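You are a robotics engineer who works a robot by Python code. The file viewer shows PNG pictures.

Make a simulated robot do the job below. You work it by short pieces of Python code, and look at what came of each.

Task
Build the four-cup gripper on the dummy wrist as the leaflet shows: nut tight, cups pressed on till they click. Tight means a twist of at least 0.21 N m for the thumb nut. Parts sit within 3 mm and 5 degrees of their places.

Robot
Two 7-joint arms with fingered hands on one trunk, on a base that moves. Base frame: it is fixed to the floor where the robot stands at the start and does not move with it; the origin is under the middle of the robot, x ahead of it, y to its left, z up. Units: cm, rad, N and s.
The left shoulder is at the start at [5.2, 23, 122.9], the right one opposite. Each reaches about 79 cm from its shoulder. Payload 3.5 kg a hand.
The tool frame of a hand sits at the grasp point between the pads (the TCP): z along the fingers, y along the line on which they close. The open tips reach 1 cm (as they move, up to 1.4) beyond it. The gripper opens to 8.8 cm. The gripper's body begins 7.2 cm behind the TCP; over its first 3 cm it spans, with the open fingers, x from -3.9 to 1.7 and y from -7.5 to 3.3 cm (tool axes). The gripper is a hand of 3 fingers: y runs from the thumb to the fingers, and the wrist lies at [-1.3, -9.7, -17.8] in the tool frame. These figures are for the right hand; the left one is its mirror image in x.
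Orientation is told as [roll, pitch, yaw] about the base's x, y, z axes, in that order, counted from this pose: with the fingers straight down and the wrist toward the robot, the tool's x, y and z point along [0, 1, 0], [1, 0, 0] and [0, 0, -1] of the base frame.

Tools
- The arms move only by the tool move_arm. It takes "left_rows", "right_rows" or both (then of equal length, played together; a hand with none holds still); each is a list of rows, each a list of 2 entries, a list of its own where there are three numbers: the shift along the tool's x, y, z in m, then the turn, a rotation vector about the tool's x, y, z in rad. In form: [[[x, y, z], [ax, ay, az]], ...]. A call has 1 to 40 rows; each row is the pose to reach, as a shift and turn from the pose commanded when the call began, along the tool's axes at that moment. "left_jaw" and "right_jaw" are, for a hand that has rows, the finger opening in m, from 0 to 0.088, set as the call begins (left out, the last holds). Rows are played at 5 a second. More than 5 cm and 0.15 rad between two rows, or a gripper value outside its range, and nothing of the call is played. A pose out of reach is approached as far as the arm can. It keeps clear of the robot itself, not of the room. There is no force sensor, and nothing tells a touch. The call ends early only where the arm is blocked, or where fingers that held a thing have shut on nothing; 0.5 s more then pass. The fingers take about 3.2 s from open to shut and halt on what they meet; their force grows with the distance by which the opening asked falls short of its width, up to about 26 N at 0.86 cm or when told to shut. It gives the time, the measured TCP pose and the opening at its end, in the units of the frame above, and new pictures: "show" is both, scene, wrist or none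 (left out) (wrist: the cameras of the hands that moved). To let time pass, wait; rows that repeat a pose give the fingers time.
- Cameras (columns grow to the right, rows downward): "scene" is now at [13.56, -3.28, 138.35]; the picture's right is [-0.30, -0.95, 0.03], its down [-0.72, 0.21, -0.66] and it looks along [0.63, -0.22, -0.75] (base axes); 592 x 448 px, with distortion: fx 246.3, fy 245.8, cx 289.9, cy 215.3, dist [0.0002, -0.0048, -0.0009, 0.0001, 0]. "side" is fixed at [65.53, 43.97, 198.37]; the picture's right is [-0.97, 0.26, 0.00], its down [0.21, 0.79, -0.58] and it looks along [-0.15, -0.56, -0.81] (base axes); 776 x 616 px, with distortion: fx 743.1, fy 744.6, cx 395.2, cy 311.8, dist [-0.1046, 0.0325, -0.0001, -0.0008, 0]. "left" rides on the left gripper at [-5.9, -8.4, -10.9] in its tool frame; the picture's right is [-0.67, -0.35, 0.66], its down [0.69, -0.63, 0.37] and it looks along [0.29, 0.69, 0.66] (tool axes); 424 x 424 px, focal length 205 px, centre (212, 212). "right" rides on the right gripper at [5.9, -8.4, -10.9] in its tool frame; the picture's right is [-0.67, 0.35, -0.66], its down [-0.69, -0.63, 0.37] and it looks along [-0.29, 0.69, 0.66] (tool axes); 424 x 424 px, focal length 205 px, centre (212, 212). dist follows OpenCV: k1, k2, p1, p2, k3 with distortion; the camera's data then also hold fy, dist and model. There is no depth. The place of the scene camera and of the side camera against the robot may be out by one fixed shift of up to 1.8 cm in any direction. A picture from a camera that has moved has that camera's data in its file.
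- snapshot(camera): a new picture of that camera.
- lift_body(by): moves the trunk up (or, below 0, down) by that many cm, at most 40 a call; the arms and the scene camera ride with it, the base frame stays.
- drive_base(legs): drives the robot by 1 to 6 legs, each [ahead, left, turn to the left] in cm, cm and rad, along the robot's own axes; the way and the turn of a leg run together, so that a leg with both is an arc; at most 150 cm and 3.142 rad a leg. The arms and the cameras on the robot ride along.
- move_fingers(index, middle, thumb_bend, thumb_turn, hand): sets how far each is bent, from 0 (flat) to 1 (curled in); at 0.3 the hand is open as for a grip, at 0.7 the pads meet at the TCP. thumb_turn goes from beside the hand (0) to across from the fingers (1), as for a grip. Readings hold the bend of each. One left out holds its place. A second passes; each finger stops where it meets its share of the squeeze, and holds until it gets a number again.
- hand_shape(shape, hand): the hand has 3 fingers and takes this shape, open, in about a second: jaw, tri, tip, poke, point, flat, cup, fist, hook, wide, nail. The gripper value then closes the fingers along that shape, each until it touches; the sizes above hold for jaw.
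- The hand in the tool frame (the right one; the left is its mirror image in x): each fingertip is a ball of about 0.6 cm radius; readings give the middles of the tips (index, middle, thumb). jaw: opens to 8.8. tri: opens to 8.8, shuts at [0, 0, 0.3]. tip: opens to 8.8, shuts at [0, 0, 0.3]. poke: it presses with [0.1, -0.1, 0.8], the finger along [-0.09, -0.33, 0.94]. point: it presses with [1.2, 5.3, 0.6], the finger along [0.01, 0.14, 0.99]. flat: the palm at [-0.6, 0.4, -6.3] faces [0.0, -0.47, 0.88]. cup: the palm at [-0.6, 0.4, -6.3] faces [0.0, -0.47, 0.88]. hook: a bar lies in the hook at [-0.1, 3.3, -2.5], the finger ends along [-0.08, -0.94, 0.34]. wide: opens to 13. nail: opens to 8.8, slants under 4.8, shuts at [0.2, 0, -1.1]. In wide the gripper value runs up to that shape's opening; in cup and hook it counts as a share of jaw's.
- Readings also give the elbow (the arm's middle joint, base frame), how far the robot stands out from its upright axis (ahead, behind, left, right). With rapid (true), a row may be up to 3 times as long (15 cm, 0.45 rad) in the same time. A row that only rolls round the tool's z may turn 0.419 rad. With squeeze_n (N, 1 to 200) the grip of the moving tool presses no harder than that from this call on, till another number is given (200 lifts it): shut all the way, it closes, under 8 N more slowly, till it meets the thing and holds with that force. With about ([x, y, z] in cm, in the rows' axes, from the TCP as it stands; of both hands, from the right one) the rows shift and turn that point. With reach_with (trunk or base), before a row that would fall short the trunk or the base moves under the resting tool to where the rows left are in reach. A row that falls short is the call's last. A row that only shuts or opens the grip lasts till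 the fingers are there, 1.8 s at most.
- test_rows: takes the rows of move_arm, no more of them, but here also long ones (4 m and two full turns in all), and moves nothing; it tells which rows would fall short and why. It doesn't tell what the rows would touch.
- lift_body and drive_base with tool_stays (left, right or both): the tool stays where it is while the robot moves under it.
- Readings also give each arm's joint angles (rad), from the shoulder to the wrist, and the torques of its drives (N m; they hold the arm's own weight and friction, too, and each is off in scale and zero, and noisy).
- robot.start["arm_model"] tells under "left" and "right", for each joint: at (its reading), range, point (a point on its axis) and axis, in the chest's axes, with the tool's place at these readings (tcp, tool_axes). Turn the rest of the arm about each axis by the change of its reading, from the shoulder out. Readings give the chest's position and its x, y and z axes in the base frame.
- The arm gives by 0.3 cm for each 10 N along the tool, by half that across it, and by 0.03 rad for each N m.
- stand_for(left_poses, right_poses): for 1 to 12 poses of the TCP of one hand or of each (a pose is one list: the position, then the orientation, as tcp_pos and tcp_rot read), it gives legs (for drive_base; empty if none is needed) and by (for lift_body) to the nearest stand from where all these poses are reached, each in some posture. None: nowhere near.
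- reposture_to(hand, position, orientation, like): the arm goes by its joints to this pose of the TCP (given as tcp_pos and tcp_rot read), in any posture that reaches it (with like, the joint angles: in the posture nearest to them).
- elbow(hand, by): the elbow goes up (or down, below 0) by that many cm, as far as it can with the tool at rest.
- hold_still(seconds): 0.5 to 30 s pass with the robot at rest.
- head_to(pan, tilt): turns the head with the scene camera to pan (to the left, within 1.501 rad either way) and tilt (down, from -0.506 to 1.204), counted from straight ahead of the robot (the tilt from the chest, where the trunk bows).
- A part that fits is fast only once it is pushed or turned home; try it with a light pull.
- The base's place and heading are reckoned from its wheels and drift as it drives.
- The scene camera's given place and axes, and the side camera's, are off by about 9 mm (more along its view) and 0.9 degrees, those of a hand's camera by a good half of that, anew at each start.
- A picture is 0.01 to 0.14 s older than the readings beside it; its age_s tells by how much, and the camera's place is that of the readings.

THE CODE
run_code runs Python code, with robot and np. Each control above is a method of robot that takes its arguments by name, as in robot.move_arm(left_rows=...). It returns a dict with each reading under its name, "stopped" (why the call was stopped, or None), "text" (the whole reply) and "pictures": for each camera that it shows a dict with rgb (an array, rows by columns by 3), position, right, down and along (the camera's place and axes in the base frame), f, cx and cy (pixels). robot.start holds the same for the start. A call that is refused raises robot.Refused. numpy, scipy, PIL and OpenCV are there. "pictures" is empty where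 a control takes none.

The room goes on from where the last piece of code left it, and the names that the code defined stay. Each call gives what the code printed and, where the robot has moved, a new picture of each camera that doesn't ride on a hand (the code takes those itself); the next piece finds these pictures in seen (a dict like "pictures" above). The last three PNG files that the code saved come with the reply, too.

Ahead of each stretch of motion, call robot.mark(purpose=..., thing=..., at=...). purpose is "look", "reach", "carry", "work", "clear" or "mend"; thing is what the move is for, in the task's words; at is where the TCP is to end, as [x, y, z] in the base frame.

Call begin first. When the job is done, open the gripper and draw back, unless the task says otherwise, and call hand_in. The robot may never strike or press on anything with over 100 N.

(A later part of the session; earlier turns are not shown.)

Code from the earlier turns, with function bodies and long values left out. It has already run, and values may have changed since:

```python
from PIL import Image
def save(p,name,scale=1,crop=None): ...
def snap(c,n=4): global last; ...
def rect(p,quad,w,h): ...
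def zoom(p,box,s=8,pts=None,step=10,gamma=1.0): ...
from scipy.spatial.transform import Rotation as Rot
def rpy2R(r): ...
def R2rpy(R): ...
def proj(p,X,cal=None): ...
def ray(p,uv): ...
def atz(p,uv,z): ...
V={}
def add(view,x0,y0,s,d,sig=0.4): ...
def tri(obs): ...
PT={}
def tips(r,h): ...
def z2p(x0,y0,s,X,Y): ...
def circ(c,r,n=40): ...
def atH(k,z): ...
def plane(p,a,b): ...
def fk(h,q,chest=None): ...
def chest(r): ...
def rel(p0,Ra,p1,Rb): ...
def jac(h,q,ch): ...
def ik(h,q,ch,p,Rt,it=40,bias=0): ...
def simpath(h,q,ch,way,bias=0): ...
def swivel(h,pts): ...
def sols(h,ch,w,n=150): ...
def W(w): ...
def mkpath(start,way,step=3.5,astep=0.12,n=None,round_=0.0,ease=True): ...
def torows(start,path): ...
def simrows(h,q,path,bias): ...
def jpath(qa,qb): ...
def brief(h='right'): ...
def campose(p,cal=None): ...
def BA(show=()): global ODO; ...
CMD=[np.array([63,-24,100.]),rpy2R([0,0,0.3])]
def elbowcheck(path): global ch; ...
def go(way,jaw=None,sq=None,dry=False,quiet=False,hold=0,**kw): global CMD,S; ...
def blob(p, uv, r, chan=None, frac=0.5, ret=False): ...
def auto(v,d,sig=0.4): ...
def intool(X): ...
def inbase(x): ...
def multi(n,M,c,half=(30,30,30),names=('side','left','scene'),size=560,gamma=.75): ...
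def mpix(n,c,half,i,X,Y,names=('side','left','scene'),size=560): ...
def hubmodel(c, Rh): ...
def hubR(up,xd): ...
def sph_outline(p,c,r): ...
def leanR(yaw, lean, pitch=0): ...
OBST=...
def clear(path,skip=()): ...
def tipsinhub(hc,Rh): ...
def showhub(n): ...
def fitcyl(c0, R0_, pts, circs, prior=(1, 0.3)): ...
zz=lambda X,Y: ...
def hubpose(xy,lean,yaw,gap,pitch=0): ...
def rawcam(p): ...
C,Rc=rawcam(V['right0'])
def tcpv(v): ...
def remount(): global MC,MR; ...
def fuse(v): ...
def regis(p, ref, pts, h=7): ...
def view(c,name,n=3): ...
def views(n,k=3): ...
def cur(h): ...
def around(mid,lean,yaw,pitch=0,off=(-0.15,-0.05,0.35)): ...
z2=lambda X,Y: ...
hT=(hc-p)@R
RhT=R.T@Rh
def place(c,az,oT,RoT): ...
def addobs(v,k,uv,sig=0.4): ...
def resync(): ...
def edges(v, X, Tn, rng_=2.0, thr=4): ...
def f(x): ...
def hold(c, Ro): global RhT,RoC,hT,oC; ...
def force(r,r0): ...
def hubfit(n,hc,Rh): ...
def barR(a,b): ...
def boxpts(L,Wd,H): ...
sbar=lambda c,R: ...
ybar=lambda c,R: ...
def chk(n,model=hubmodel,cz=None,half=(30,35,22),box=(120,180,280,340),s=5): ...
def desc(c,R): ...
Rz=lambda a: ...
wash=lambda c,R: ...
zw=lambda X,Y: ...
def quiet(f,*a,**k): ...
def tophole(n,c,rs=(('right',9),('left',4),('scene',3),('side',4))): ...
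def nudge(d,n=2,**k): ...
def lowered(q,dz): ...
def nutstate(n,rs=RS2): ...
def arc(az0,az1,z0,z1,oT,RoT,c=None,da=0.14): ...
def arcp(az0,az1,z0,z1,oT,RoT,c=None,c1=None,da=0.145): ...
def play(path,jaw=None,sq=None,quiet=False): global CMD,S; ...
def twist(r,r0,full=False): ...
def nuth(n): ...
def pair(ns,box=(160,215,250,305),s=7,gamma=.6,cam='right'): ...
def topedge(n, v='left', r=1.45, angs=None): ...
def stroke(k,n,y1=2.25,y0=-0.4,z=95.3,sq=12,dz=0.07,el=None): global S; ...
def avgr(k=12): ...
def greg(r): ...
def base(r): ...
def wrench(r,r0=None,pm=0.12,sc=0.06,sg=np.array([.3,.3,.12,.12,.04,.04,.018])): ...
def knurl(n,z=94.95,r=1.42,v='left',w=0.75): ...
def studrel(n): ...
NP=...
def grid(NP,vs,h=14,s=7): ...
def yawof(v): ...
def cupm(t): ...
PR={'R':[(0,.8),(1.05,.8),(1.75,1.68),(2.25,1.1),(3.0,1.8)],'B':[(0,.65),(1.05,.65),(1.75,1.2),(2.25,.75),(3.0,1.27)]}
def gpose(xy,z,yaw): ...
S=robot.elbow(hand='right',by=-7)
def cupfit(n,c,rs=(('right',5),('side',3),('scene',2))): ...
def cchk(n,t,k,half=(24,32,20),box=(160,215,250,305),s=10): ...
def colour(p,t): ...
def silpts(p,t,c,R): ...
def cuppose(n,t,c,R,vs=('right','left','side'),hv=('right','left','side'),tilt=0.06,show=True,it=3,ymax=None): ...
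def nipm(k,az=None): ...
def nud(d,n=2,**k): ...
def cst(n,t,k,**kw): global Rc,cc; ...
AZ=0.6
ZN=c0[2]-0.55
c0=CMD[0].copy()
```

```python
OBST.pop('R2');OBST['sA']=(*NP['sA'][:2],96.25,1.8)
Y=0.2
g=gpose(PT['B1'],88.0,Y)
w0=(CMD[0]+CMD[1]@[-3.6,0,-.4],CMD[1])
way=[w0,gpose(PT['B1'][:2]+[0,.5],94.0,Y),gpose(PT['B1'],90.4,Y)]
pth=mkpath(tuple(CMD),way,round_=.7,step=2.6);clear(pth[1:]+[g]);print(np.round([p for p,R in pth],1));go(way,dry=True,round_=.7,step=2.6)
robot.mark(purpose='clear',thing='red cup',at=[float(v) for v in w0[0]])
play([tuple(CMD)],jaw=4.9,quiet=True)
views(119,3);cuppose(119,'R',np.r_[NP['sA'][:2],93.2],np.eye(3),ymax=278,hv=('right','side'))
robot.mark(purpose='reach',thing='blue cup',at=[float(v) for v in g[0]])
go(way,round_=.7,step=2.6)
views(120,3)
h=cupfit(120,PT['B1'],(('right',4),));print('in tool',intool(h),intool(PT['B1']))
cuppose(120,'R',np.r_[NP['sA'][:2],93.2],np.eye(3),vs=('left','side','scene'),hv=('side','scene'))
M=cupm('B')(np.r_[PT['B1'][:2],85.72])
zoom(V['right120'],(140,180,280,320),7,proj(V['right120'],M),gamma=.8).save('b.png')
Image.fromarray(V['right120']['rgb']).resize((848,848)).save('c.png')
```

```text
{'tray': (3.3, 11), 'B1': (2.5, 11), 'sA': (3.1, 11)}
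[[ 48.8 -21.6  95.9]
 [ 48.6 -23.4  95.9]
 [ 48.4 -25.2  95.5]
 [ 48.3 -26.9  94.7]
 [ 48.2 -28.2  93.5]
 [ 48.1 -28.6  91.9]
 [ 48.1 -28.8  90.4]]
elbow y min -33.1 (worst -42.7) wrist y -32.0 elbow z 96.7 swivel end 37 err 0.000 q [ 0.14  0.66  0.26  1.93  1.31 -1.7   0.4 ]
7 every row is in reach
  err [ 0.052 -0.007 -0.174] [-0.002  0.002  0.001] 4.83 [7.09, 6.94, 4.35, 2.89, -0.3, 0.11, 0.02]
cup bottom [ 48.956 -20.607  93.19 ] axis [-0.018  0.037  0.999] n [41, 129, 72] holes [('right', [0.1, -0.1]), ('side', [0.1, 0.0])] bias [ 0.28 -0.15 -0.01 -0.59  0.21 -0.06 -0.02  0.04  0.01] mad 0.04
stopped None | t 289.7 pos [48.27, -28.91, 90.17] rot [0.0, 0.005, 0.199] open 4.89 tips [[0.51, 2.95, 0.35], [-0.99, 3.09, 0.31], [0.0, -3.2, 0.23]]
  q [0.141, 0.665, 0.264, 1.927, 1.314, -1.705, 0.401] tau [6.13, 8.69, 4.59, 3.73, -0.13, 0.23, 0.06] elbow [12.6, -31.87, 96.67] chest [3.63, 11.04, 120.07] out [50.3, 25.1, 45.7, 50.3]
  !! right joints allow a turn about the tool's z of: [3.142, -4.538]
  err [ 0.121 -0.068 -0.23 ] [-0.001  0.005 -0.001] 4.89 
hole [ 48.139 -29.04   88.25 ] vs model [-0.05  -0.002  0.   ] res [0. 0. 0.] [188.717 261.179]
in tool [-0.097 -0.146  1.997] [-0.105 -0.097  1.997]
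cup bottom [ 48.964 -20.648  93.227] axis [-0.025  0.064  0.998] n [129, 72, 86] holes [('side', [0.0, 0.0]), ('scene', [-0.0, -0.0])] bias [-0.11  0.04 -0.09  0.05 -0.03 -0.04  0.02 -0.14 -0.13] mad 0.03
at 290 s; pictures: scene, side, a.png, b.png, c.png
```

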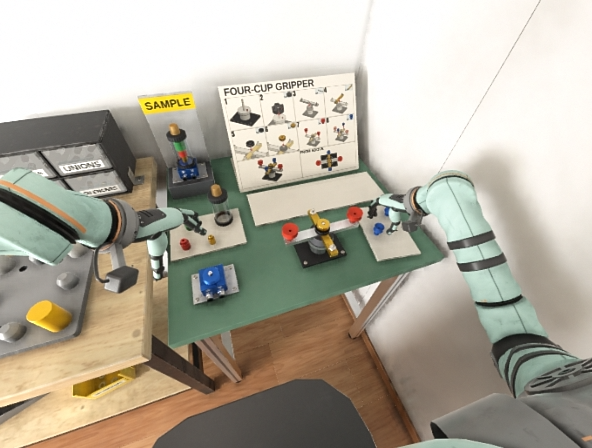

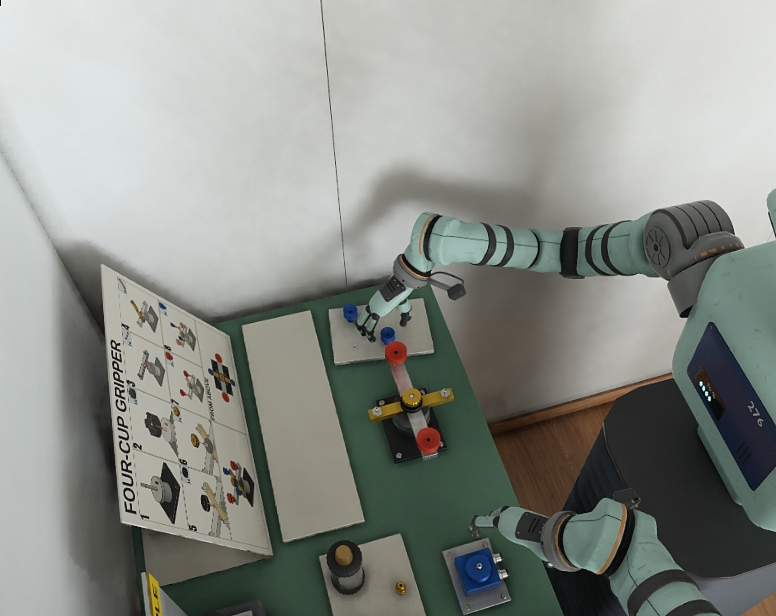

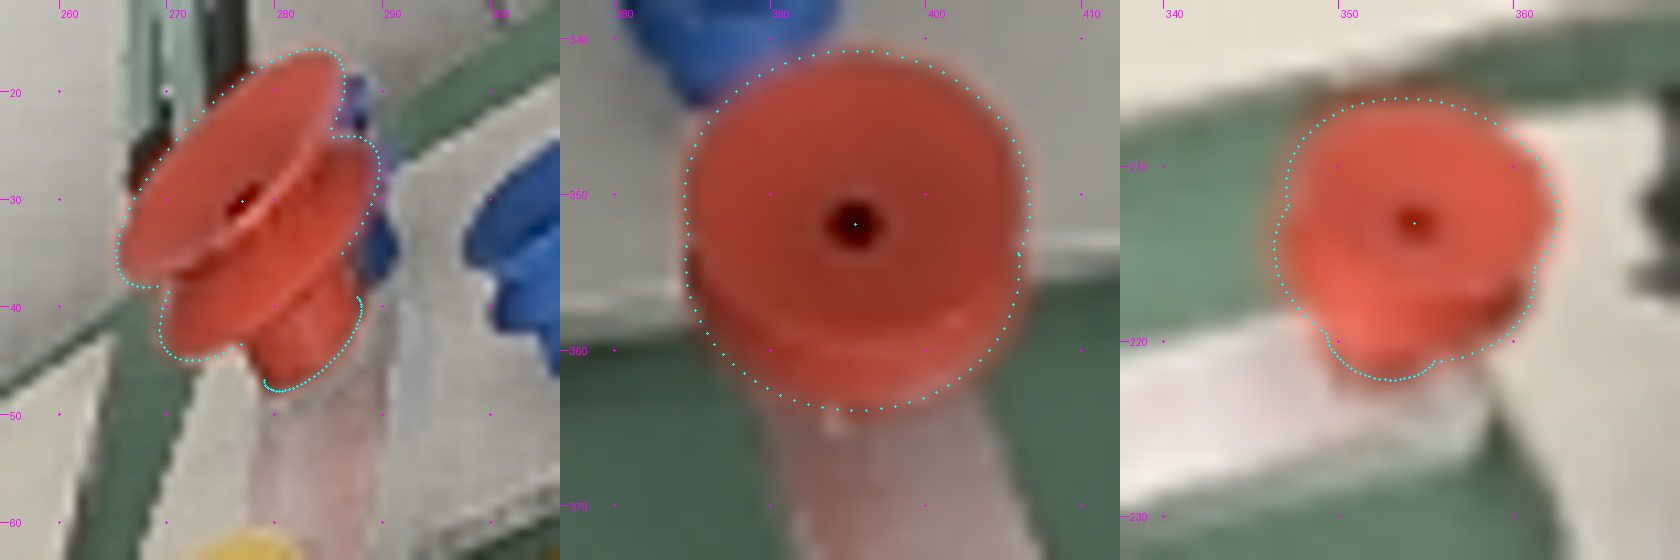

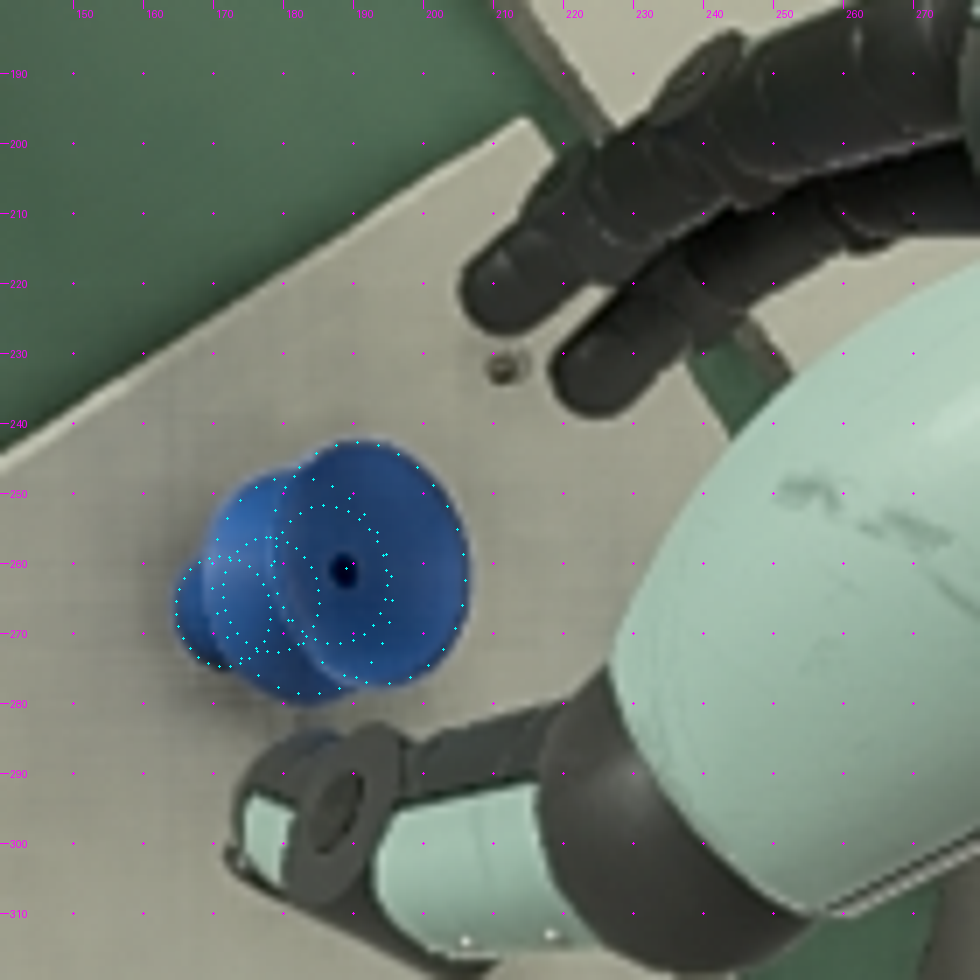

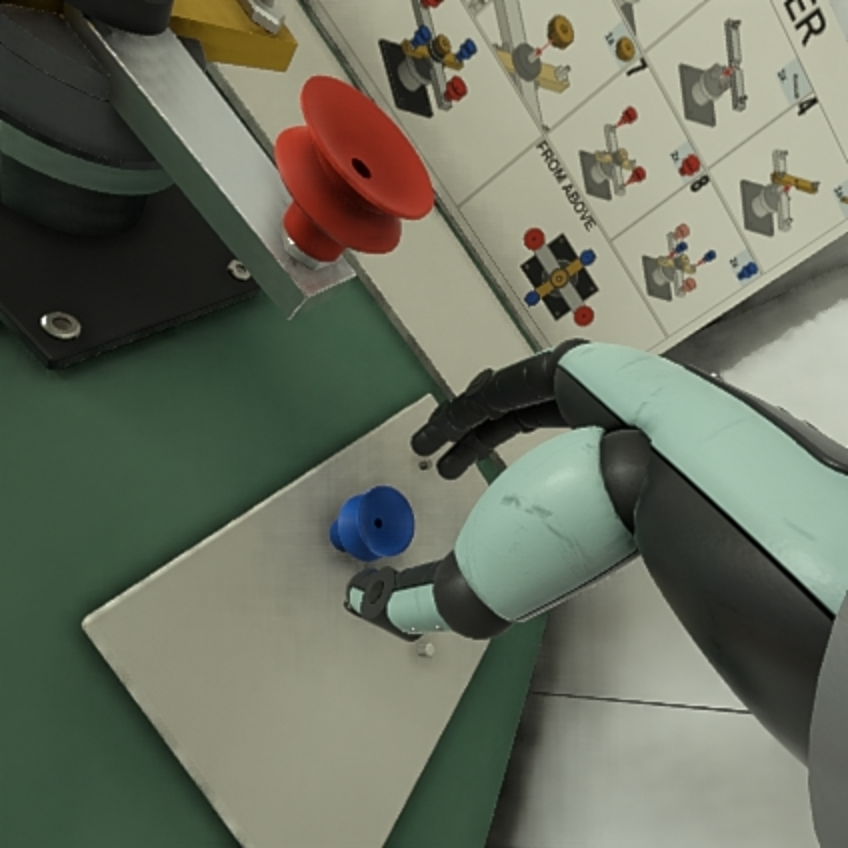

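```python
cuppose(120,'R',np.r_[NP['sA'][:2],93.2],np.eye(3),vs=('right','left','side','scene'),hv=('right','side','scene'),show=False)
zoom(V['right120'],(125,25,230,145),8,proj(V['right120'],np.r_[cupm('R')(np.r_[NP['sA'][:2],93.22])]),gamma=.8).save('b.png')
go([gpose(PT['B1'][:2]+[-0.08,0.02],88.15,Y)],n=3,quiet=True,jaw=4.0)
views(121,3);h=cupfit(121,PT['B1']-[0,0,.03],(('right',5),));e=intool(h);print('in tool',e,intool(PT['B1']),cur('right')[0])
cuppose(121,'R',np.r_[NP['sA'][:2],93.2],np.eye(3),vs=('right','left','side','scene'),hv=('side','scene'),show=False)
for zb,rb in((1.75,1.2),(1.68,1.25)):
    PR['B'][2]=(zb,rb)
    cuppose(120,'B',np.r_[PT['B1'][:2],85.72],np.eye(3),vs=('right','left','side','scene'),hv=('right',),ymax=280,show=False)
    cuppose(121,'B',np.r_[PT['B1'][:2],85.72],np.eye(3),vs=('right','left','side'),hv=('right',),ymax=274)
```

```text
cup bottom [ 48.931 -20.516  93.249] axis [-0.006  0.006  1.   ] n [104, 126, 73, 87] holes [('right', [0.4, -0.7]), ('side', [0.0, -0.0]), ('scene', [-0.0, -0.1])] bias [ 0.26 -0.03  0.04 -0.07  0.4  -1.27  0.08 -0.08  0.03  0.1  -0.16 -0.06] mad 0.04
  err [-0.019 -0.148 -0.03 ] [-0.001  0.003 -0.001] 3.94 [6.0, 9.18, 4.28, 4.02, -0.07, 0.2, 0.06]
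hole [ 48.228 -29.083  88.22 ] vs model [ 0.038 -0.045  0.   ] res [0. 0. 0.] [208.683 253.449]
in tool [-0.205  0.074 -0.111] [-0.154  0.045 -0.141] [ 48.114 -28.896  88.109]
cup bottom [ 48.917 -20.476  93.26 ] axis [ 0.002 -0.004  1.   ] n [87, 125, 74, 84] holes [('side', [0.0, -0.0]), ('scene', [0.0, -0.1])] bias [ 0.39 -0.04  0.05 -0.07  1.52 -0.52  0.12 -0.05  0.03  0.05 -0.12 -0.07] mad 0.03
cup bottom [ 48.217 -29.068  85.75 ] axis [-0.034  0.014  0.999] n [110, 123, 95, 124] holes [('right', [-0.4, -0.2])] bias [ 0.45 -0.12  0.06 -0.04 -0.1  -0.26  0.   -0.01  0.02 -0.02 -0.12 -0.11] mad 0.05
cup bottom [ 48.202 -29.052  85.747] axis [-0.024  0.007  1.   ] n [106, 123, 94] holes [('right', [-0.1, -0.1])] bias [ 0.39 -0.12  0.05  0.87 -0.37 -0.01  0.04  0.12 -0.03] mad 0.06
cup bottom [ 48.193 -29.044  85.762] axis [-0.019 -0.     1.   ] n [112, 126, 93, 127] holes [('right', [-0.0, -0.3])] bias [ 0.27 -0.15 -0.02 -0.09 -0.05 -0.26  0.02  0.01  0.05 -0.07 -0.11 -0.12] mad 0.04
cup bottom [ 48.195 -29.055  85.752] axis [-0.018  0.004  1.   ] n [113, 126, 93] holes [('right', [0.0, -0.1])] bias [ 0.3  -0.14 -0.05  0.78 -0.39  0.01  0.05  0.13 -0.1 ] mad 0.05
at 291 s; pictures: scene, side, b.png, a.png
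```

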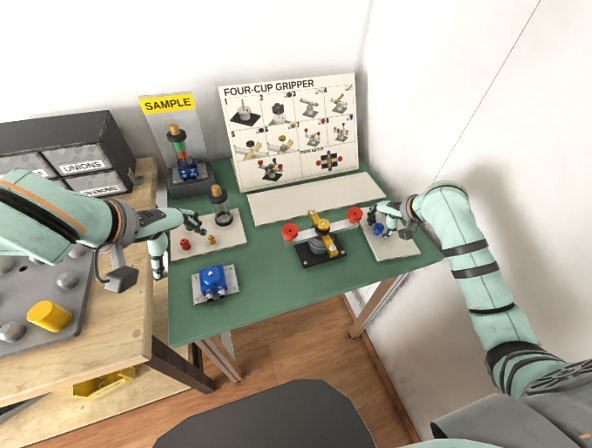

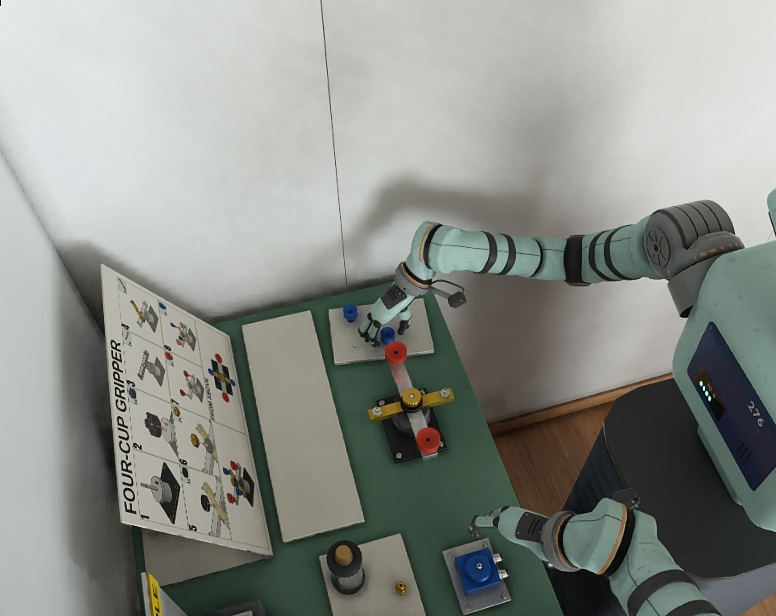

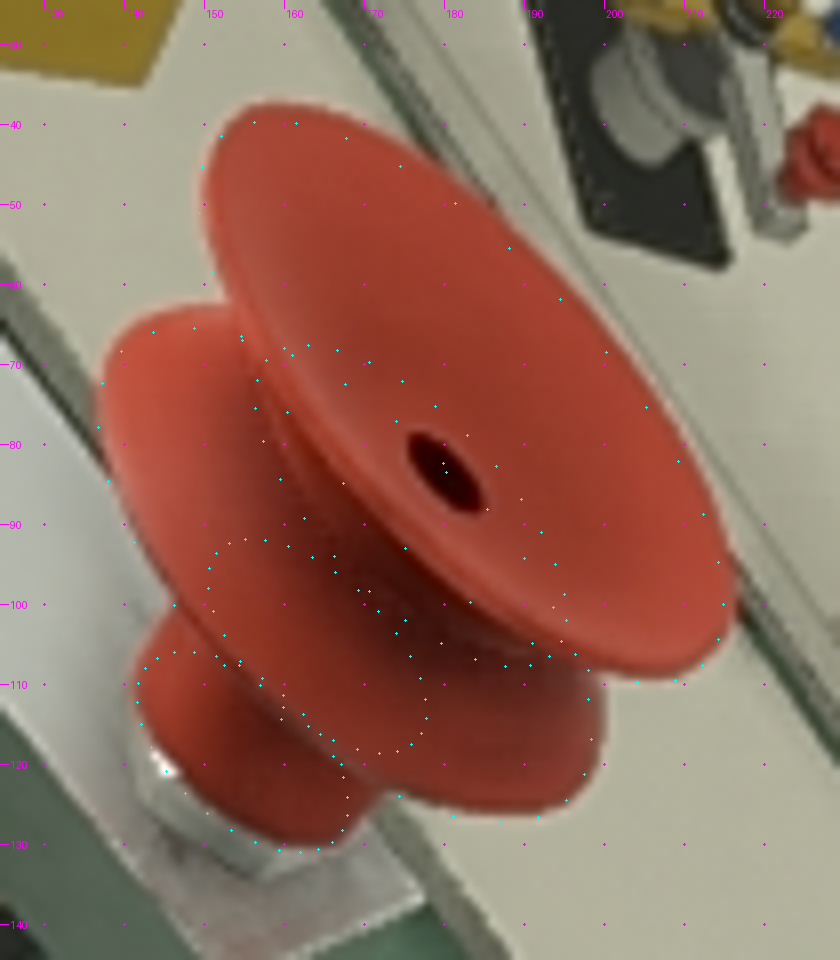

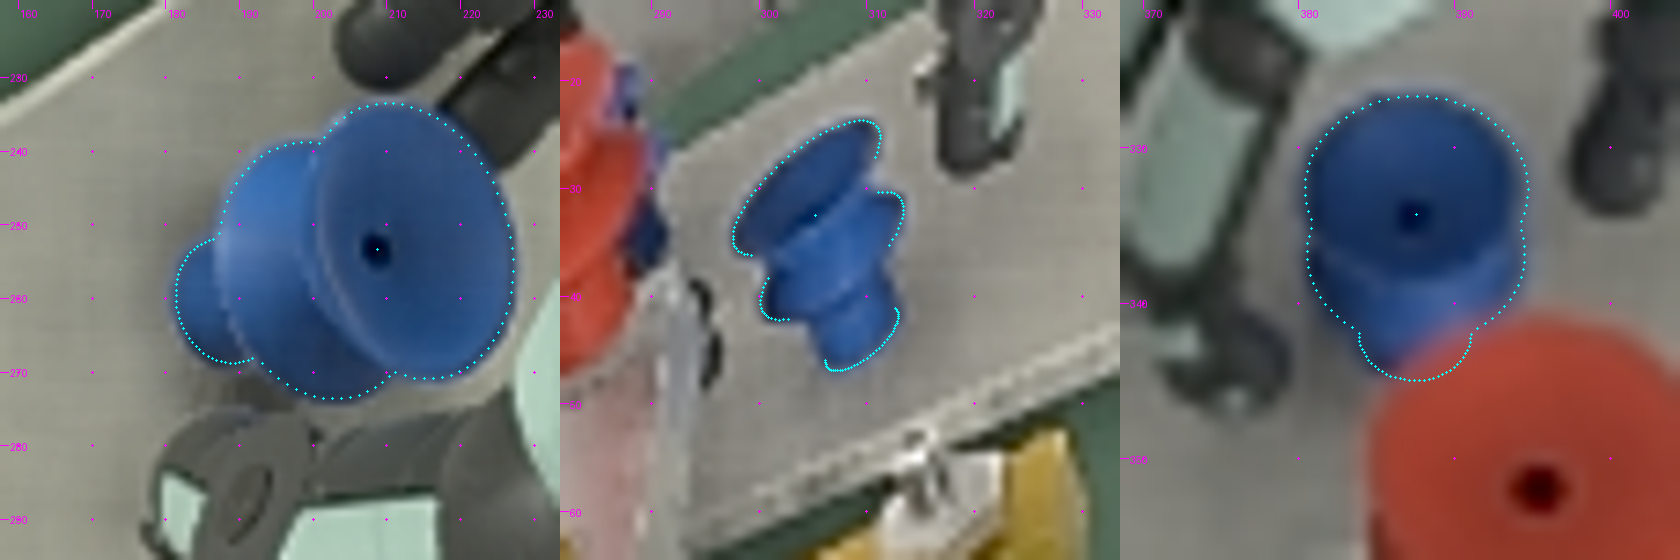

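```python
play([(CMD[0]+[0,0,-.05],CMD[1])]*5,jaw=1.3,sq=7,quiet=True);print(S['right_fingertips'],force(S,base(S)))
views(122,3);c,Ro=cuppose(122,'B',np.r_[PT['B1'][:2],85.72],np.eye(3),hv=('right',));print(intool(c),cur('right')[0])
```

```text
err [-0.009 -0.158  0.04 ] [-0.001  0.003 -0.001] 2.07 [5.77, 8.81, 4.38, 3.76, -0.08, 0.25, 0.03]
[[0.49, 1.42, 0.41], [-0.87, 1.52, 0.25], [0.05, -1.75, 0.26]] [0.366 0.006 0.07 ]
cup bottom [ 48.122 -29.16   85.766] axis [-0.008  0.002  1.   ] n [56, 120, 101] holes [('right', [0.1, -0.1])] bias [ 0.69 -0.13 -0.13  0.5  -0.26 -0.01  0.08  0.49 -0.22] mad 0.06
[-0.249 -0.045  2.363] [ 48.124 -28.902  88.129]
at 293 s; pictures: scene, side, a.png
```

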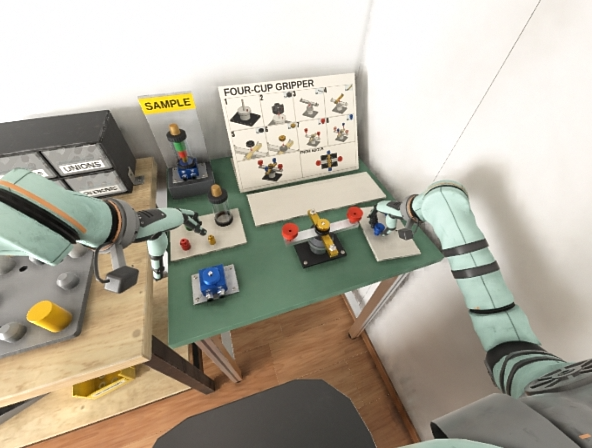

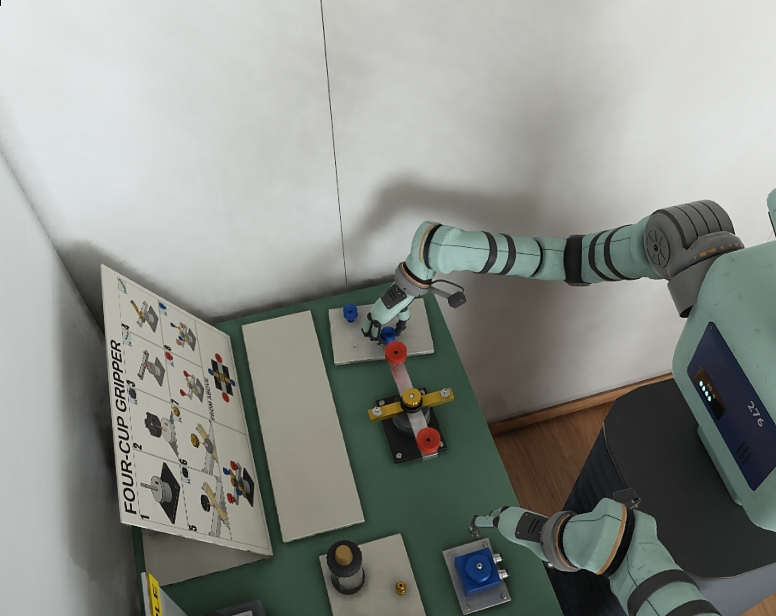

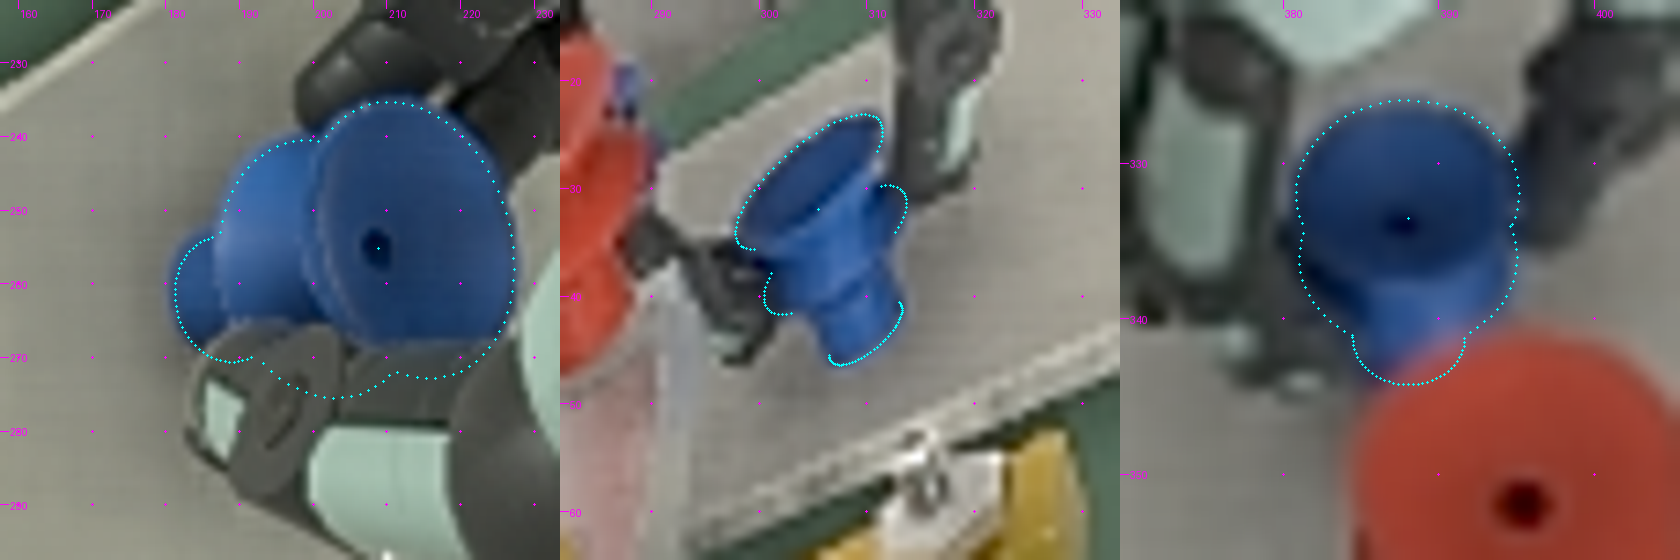

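```python
hold(np.r_[48.13,-29.11,85.75],np.eye(3));print(hT,oC);u0=blob(V['right122'],[208.7,255],5)
def cst(n,t,k,**kw):
    global cc,Rc
    views(n,4);p,R=cur('right');cc,Rc=cuppose(n,t,p+R@hT,R@RhT,**kw);print('rel nipple',cc-NP[k],'by tcp',p+R@hT-NP[k],'in-hand',blob(V['right%d'%n],u0,6 if t=='R' else 5)-u0)
AZ=0.25
tgt=place([*NP['yB'][:2],94.95],AZ,hT,RhT)
way=[(CMD[0]+[0,0,4.0],CMD[1]),place([44.2,-25,95.6],0.12,hT,RhT),place([42.9,-14.5,96.2],AZ,hT,RhT),tgt]
st0=[(CMD[0]+[0,0,z],CMD[1]) for z in(.3,.9)]
pth=st0+mkpath(st0[-1],way,step=2.8,round_=.8);o=elbowcheck(pth);clear(pth,('B1',));print(np.round([p+R@hT for p,R in pth],1))
t=robot.test_rows(right_rows=torows(CMD,pth))['text'].split('\n')[0];assert t.startswith('every') and o[:,0].min()>-37,t
robot.mark(purpose='carry',thing='blue cup',at=[float(v) for v in place([*NP['yB'][:2],93.25],AZ,hT,RhT)[0]])
play(pth);cst(123,'B','yB',vs=('right','left','side','scene'),hv=('right','side'))
```

```text
[-0.201 -0.028  2.38 ] [-0.294  0.002  2.35 ]
elbow y min -35.1 (worst -43.0) wrist y -32.0 elbow z 95.9 swivel end 44 err 0.000 q [ 0.28  0.76 -0.06  2.37  1.49 -1.97  0.92]
{'sA': (2.4, 9)}
[[ 48.1 -29.   86. ]
 [ 48.1 -29.   86.6]
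 [ 48.1 -29.   88.3]
 [ 47.7 -28.6  89.9]
 [ 46.9 -27.8  91.6]
 [ 45.7 -26.6  93.3]
 [ 44.6 -25.1  95. ]
 [ 43.9 -22.8  95.7]
 [ 43.6 -20.2  95.9]
 [ 43.3 -17.8  96. ]
 [ 43.1 -15.7  96. ]
 [ 42.9 -14.   95.7]
 [ 42.8 -12.5  95. ]]
stopped None | t 295.6 pos [42.67, -12.35, 97.4] rot [-0.002, 0.005, 0.447] open 2.06 tips [[0.48, 1.49, 0.31], [-0.87, 1.52, 0.25], [0.04, -1.83, 0.2]]
  q [0.283, 0.782, -0.065, 2.384, 1.496, -1.969, 0.953] tau [6.1, 6.58, 4.92, 1.82, -0.26, 0.25, 0.0] elbow [16.6, -33.32, 99.12] chest [3.64, 11.09, 120.06] out [44.9, 25.1, 45.8, 52.2]
  !! right joints allow a turn about the tool's z of: [0.698, -5.061]
  err [-0.121 -0.034  0.071] [-0.001  0.001 -0.003] 2.06 
cup bottom [ 42.726 -12.508  95.024] axis [ 0.    -0.014  1.   ] n [56, 106, 57, 121] holes [('right', [0.0, -0.2]), ('side', [0.1, 0.0])] bias [ 0.72 -0.05  0.24  0.05  0.89 -0.47  0.09  0.    0.03 -0.08 -0.26 -0.29] mad 0.04
rel nipple [-0.122  0.008  0.804] by tcp [-0.107  0.003  0.846] in-hand [-0.292 -0.135]
at 296 s; pictures: scene, side
```

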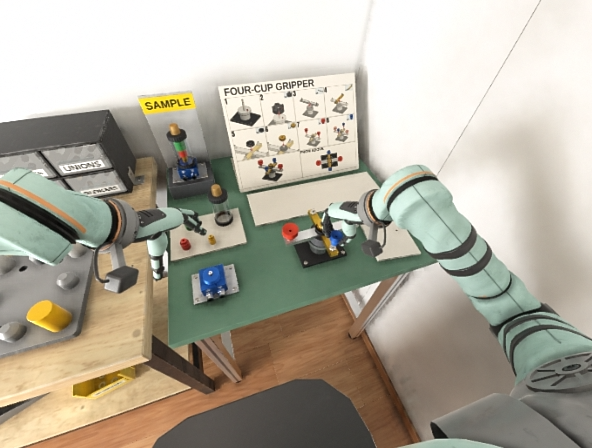

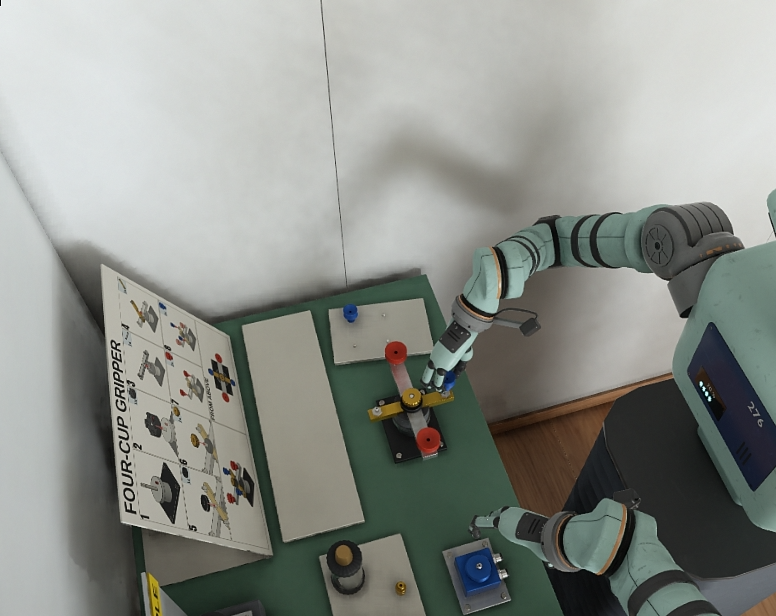

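```python
hold(cc,Rot.from_rotvec([0,0,AZ]).as_matrix())
def shrink(f='a.png'):
    im=Image.open(f);im.resize((1680,int(im.size[1]*1680/im.size[0])),Image.LANCZOS).save(f)
V4=dict(vs=('right','left','side','scene'),hv=('right','side'))
nud([0.08,0.0,-0.62]);cst(124,'B','yB',**V4);shrink()
```

```text
err [-0.051  0.076  0.031] [ 0.001  0.002 -0.003] 2.06 [6.69, 6.51, 4.46, 1.91, -0.29, 0.17, 0.06]
  F on hand [-1.  -0.4  1.1] tips [[0.48, 1.49, 0.31], [-0.87, 1.52, 0.25], [0.04, -1.83, 0.2]] cmd z 96.71 tcp [42.82, -12.24, 96.74]
cup bottom [ 42.853 -12.52   94.355] axis [-0.001 -0.018  1.   ] n [55, 106, 53, 122] holes [('right', [0.1, -0.3]), ('side', [0.1, 0.1])] bias [ 0.71  0.05  0.49  0.09 -0.37 -0.28  0.05  0.02 -0.02 -0.32 -0.22 -0.23] mad 0.05
rel nipple [ 0.006 -0.003  0.135] by tcp [-0.046  0.014  0.051] in-hand [-0.278 -0.123]
at 296 s; pictures: scene, side, a.png
```

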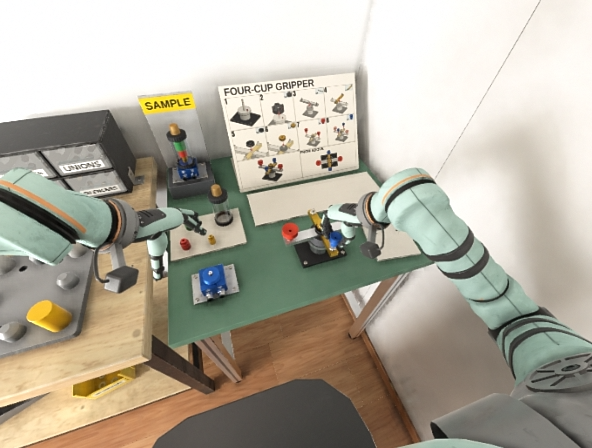

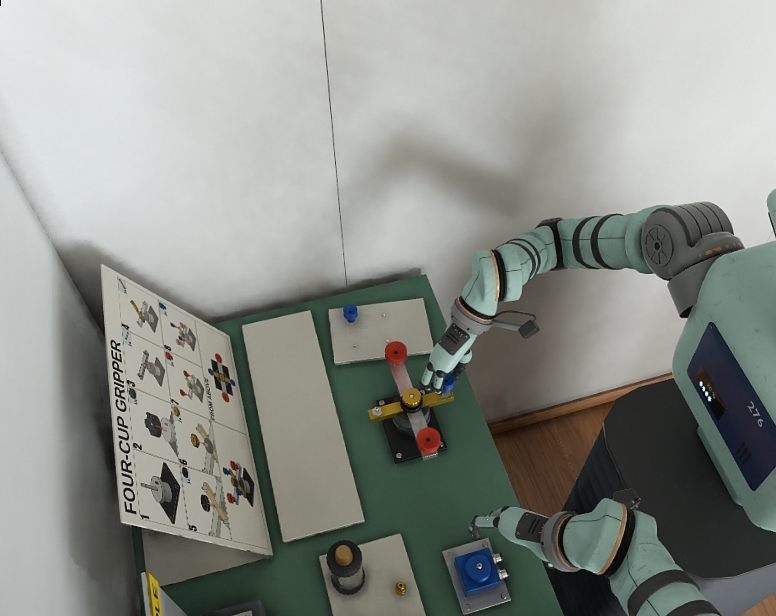

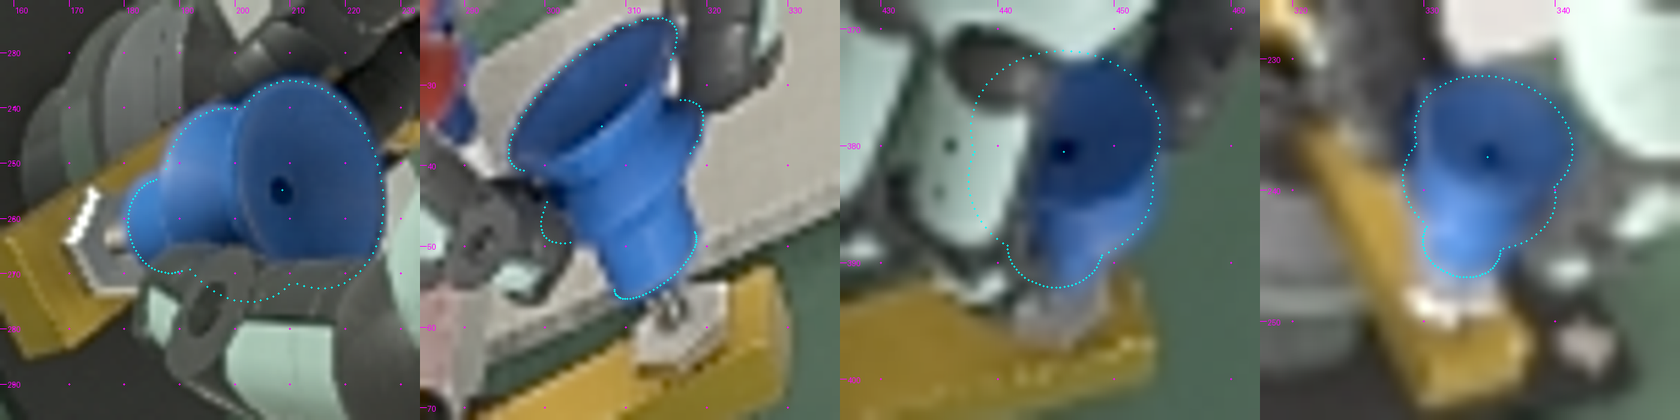

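```python
hold(cc,Rot.from_rotvec([0,0,AZ]).as_matrix())
c0=CMD[0].copy()
play([(c0+[0,0,-z],CMD[1]) for z in(.15,.4,.62)],quiet=True);print(np.round(force(S,base(S)),1),S['right_fingertips']);cst(125,'B','yB',**V4);shrink()
```

```text
err [-0.071 -0.024  0.061] [ 0.001  0.002 -0.003] 2.06 [5.76, 7.21, 4.71, 2.29, -0.11, 0.29, 0.0]
[ 0.4 -0.3 -0. ] [[0.48, 1.49, 0.31], [-0.87, 1.52, 0.25], [0.04, -1.83, 0.2]]
cup bottom [ 42.825 -12.416  93.796] axis [-0.004 -0.012  1.   ] n [59, 109, 60, 121] holes [('right', [0.1, -0.6]), ('side', [0.0, 0.1])] bias [ 0.58 -0.02  0.18  0.1   0.73  0.36  0.05  0.03  0.09 -0.11 -0.21 -0.18] mad 0.05
rel nipple [-0.023  0.101 -0.424] by tcp [ 0.038  0.022 -0.436] in-hand [-0.283 -0.05 ]
at 297 s; pictures: scene, side, a.png
```

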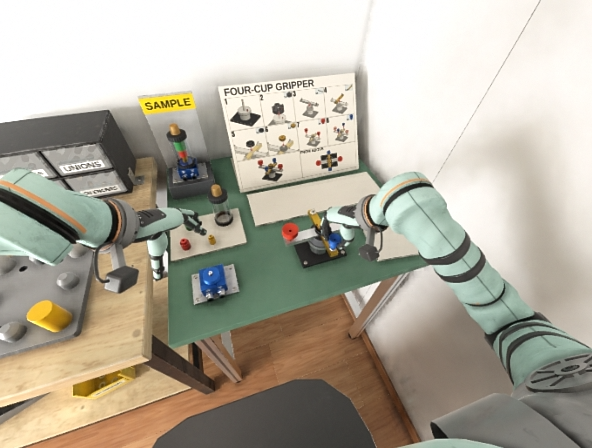

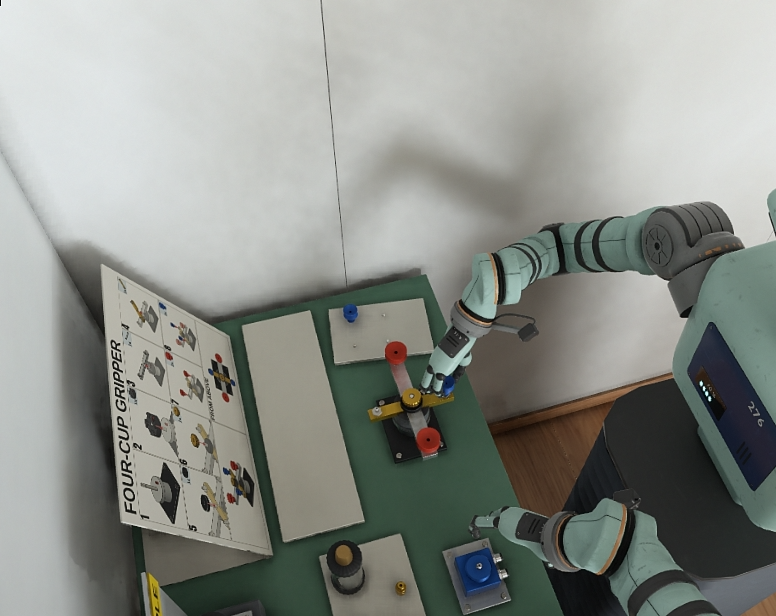

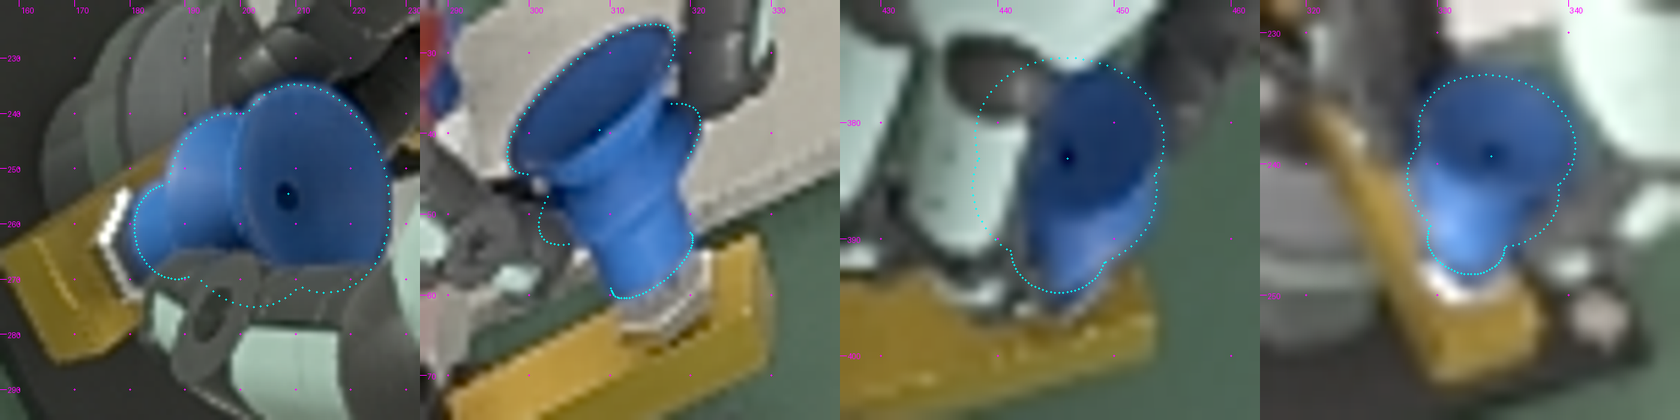

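```python
c0=CMD[0]+np.array([0.0,-0.05,0]);ZN=c0[2]-0.56
robot.mark(purpose='work',thing='blue cup',at=[float(v) for v in c0-[0,0,1.3]])
play([(c0+[0,0,-z],CMD[1]) for z in(.25,.55,.85,1.1,1.3)],jaw=1.1,sq=15,quiet=True);print(np.round(force(S,base(S)),1),S['right_fingertips']);cst(126,'B','yB',**V4);shrink()
```

```text
err [-0.021  0.106  0.421] [-0.002 -0.001 -0.002] 1.91 [0.47, 6.98, 1.0, -0.81, -0.04, -0.94, -0.05]
[ 0.6  0.6 15.7] [[0.48, 1.49, 0.31], [-1.04, 1.45, 0.18], [0.1, -1.72, 0.2]]
cup bottom [ 42.908 -12.595  93.154] axis [-0.01  0.02  1.  ] n [57, 110, 52, 118] holes [('right', [0.3, -0.5]), ('side', [0.2, 0.1])] bias [ 0.55  0.03  0.42  0.1  -0.22  0.01  0.06 -0.   -0.06 -0.1  -0.23 -0.46] mad 0.05
rel nipple [ 0.061 -0.079 -1.066] by tcp [ 0.023 -0.01  -1.283] in-hand [ 1.812 -0.774]
at 299 s; pictures: scene, side, a.png
```

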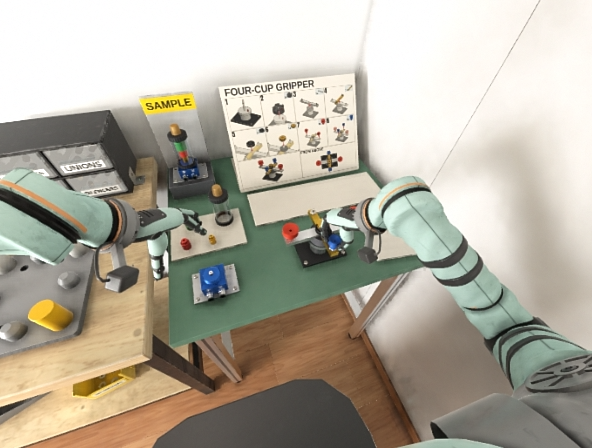

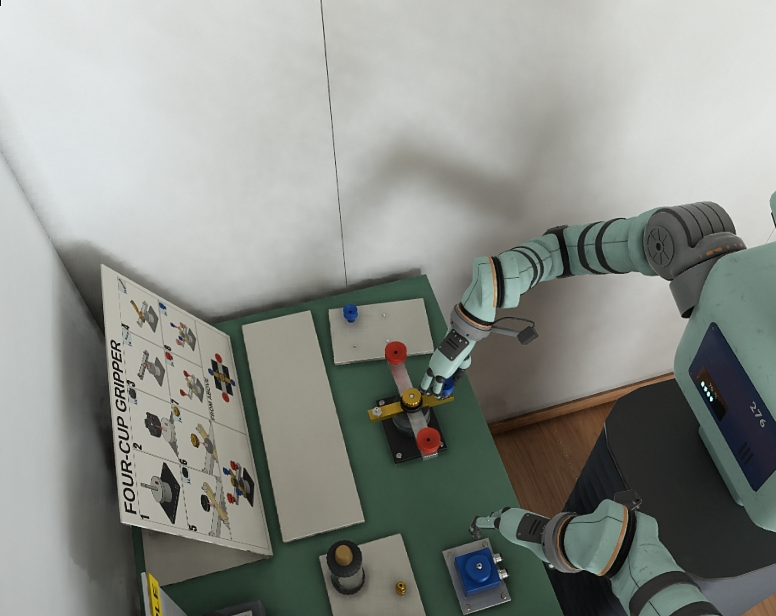

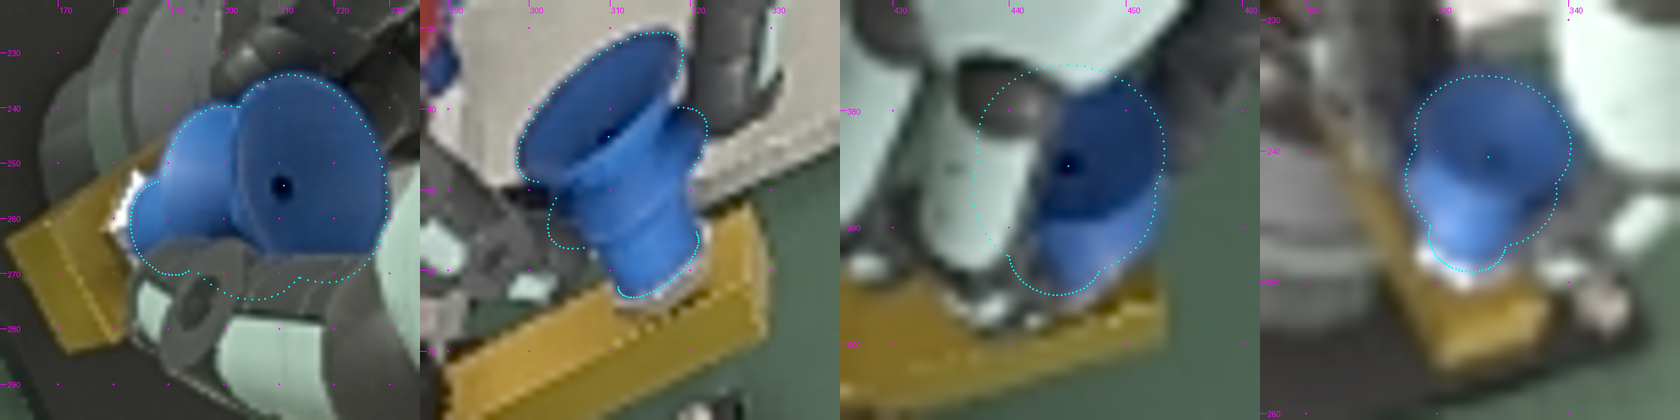

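```python
c0=CMD[0].copy();print(ZN)
robot.mark(purpose='work',thing='blue cup',at=[float(c0[0]),float(c0[1]),float(ZN+.2)])
play([(np.r_[c0[:2],z],CMD[1]) for z in(ZN-.35,ZN,ZN+.2)],quiet=True);print(np.round(force(S,base(S)),1),S['right_fingertips']);cst(127,'B','yB',**V4);shrink()
pair((125,126,127),(292,22,334,70),13,.8,'left').save('b.png')
```

```text
95.52923582381013
  err [-0.101  0.066 -0.189] [ 0.002  0.005 -0.004] 1.8 [6.3, 7.71, 5.97, 2.6, -0.88, -0.1, -0.03]
[-1.1  2.9 -2.7] [[0.48, 1.39, 0.41], [-1.01, 1.4, 0.27], [0.1, -1.72, 0.2]]
cup bottom [ 42.886 -12.574  93.181] axis [-0.009  0.013  1.   ] n [55, 108, 53, 120] holes [('right', [0.2, -0.9]), ('side', [0.2, 0.1])] bias [ 0.47  0.09  0.39  0.05  0.71 -0.5   0.14 -0.01 -0.15 -0.03 -0.22 -0.28] mad 0.05
rel nipple [ 0.038 -0.057 -1.039] by tcp [ 0.012 -0.037 -0.995] in-hand [-0.015 -0.409]
at 299 s; pictures: scene, side, a.png, b.png
```

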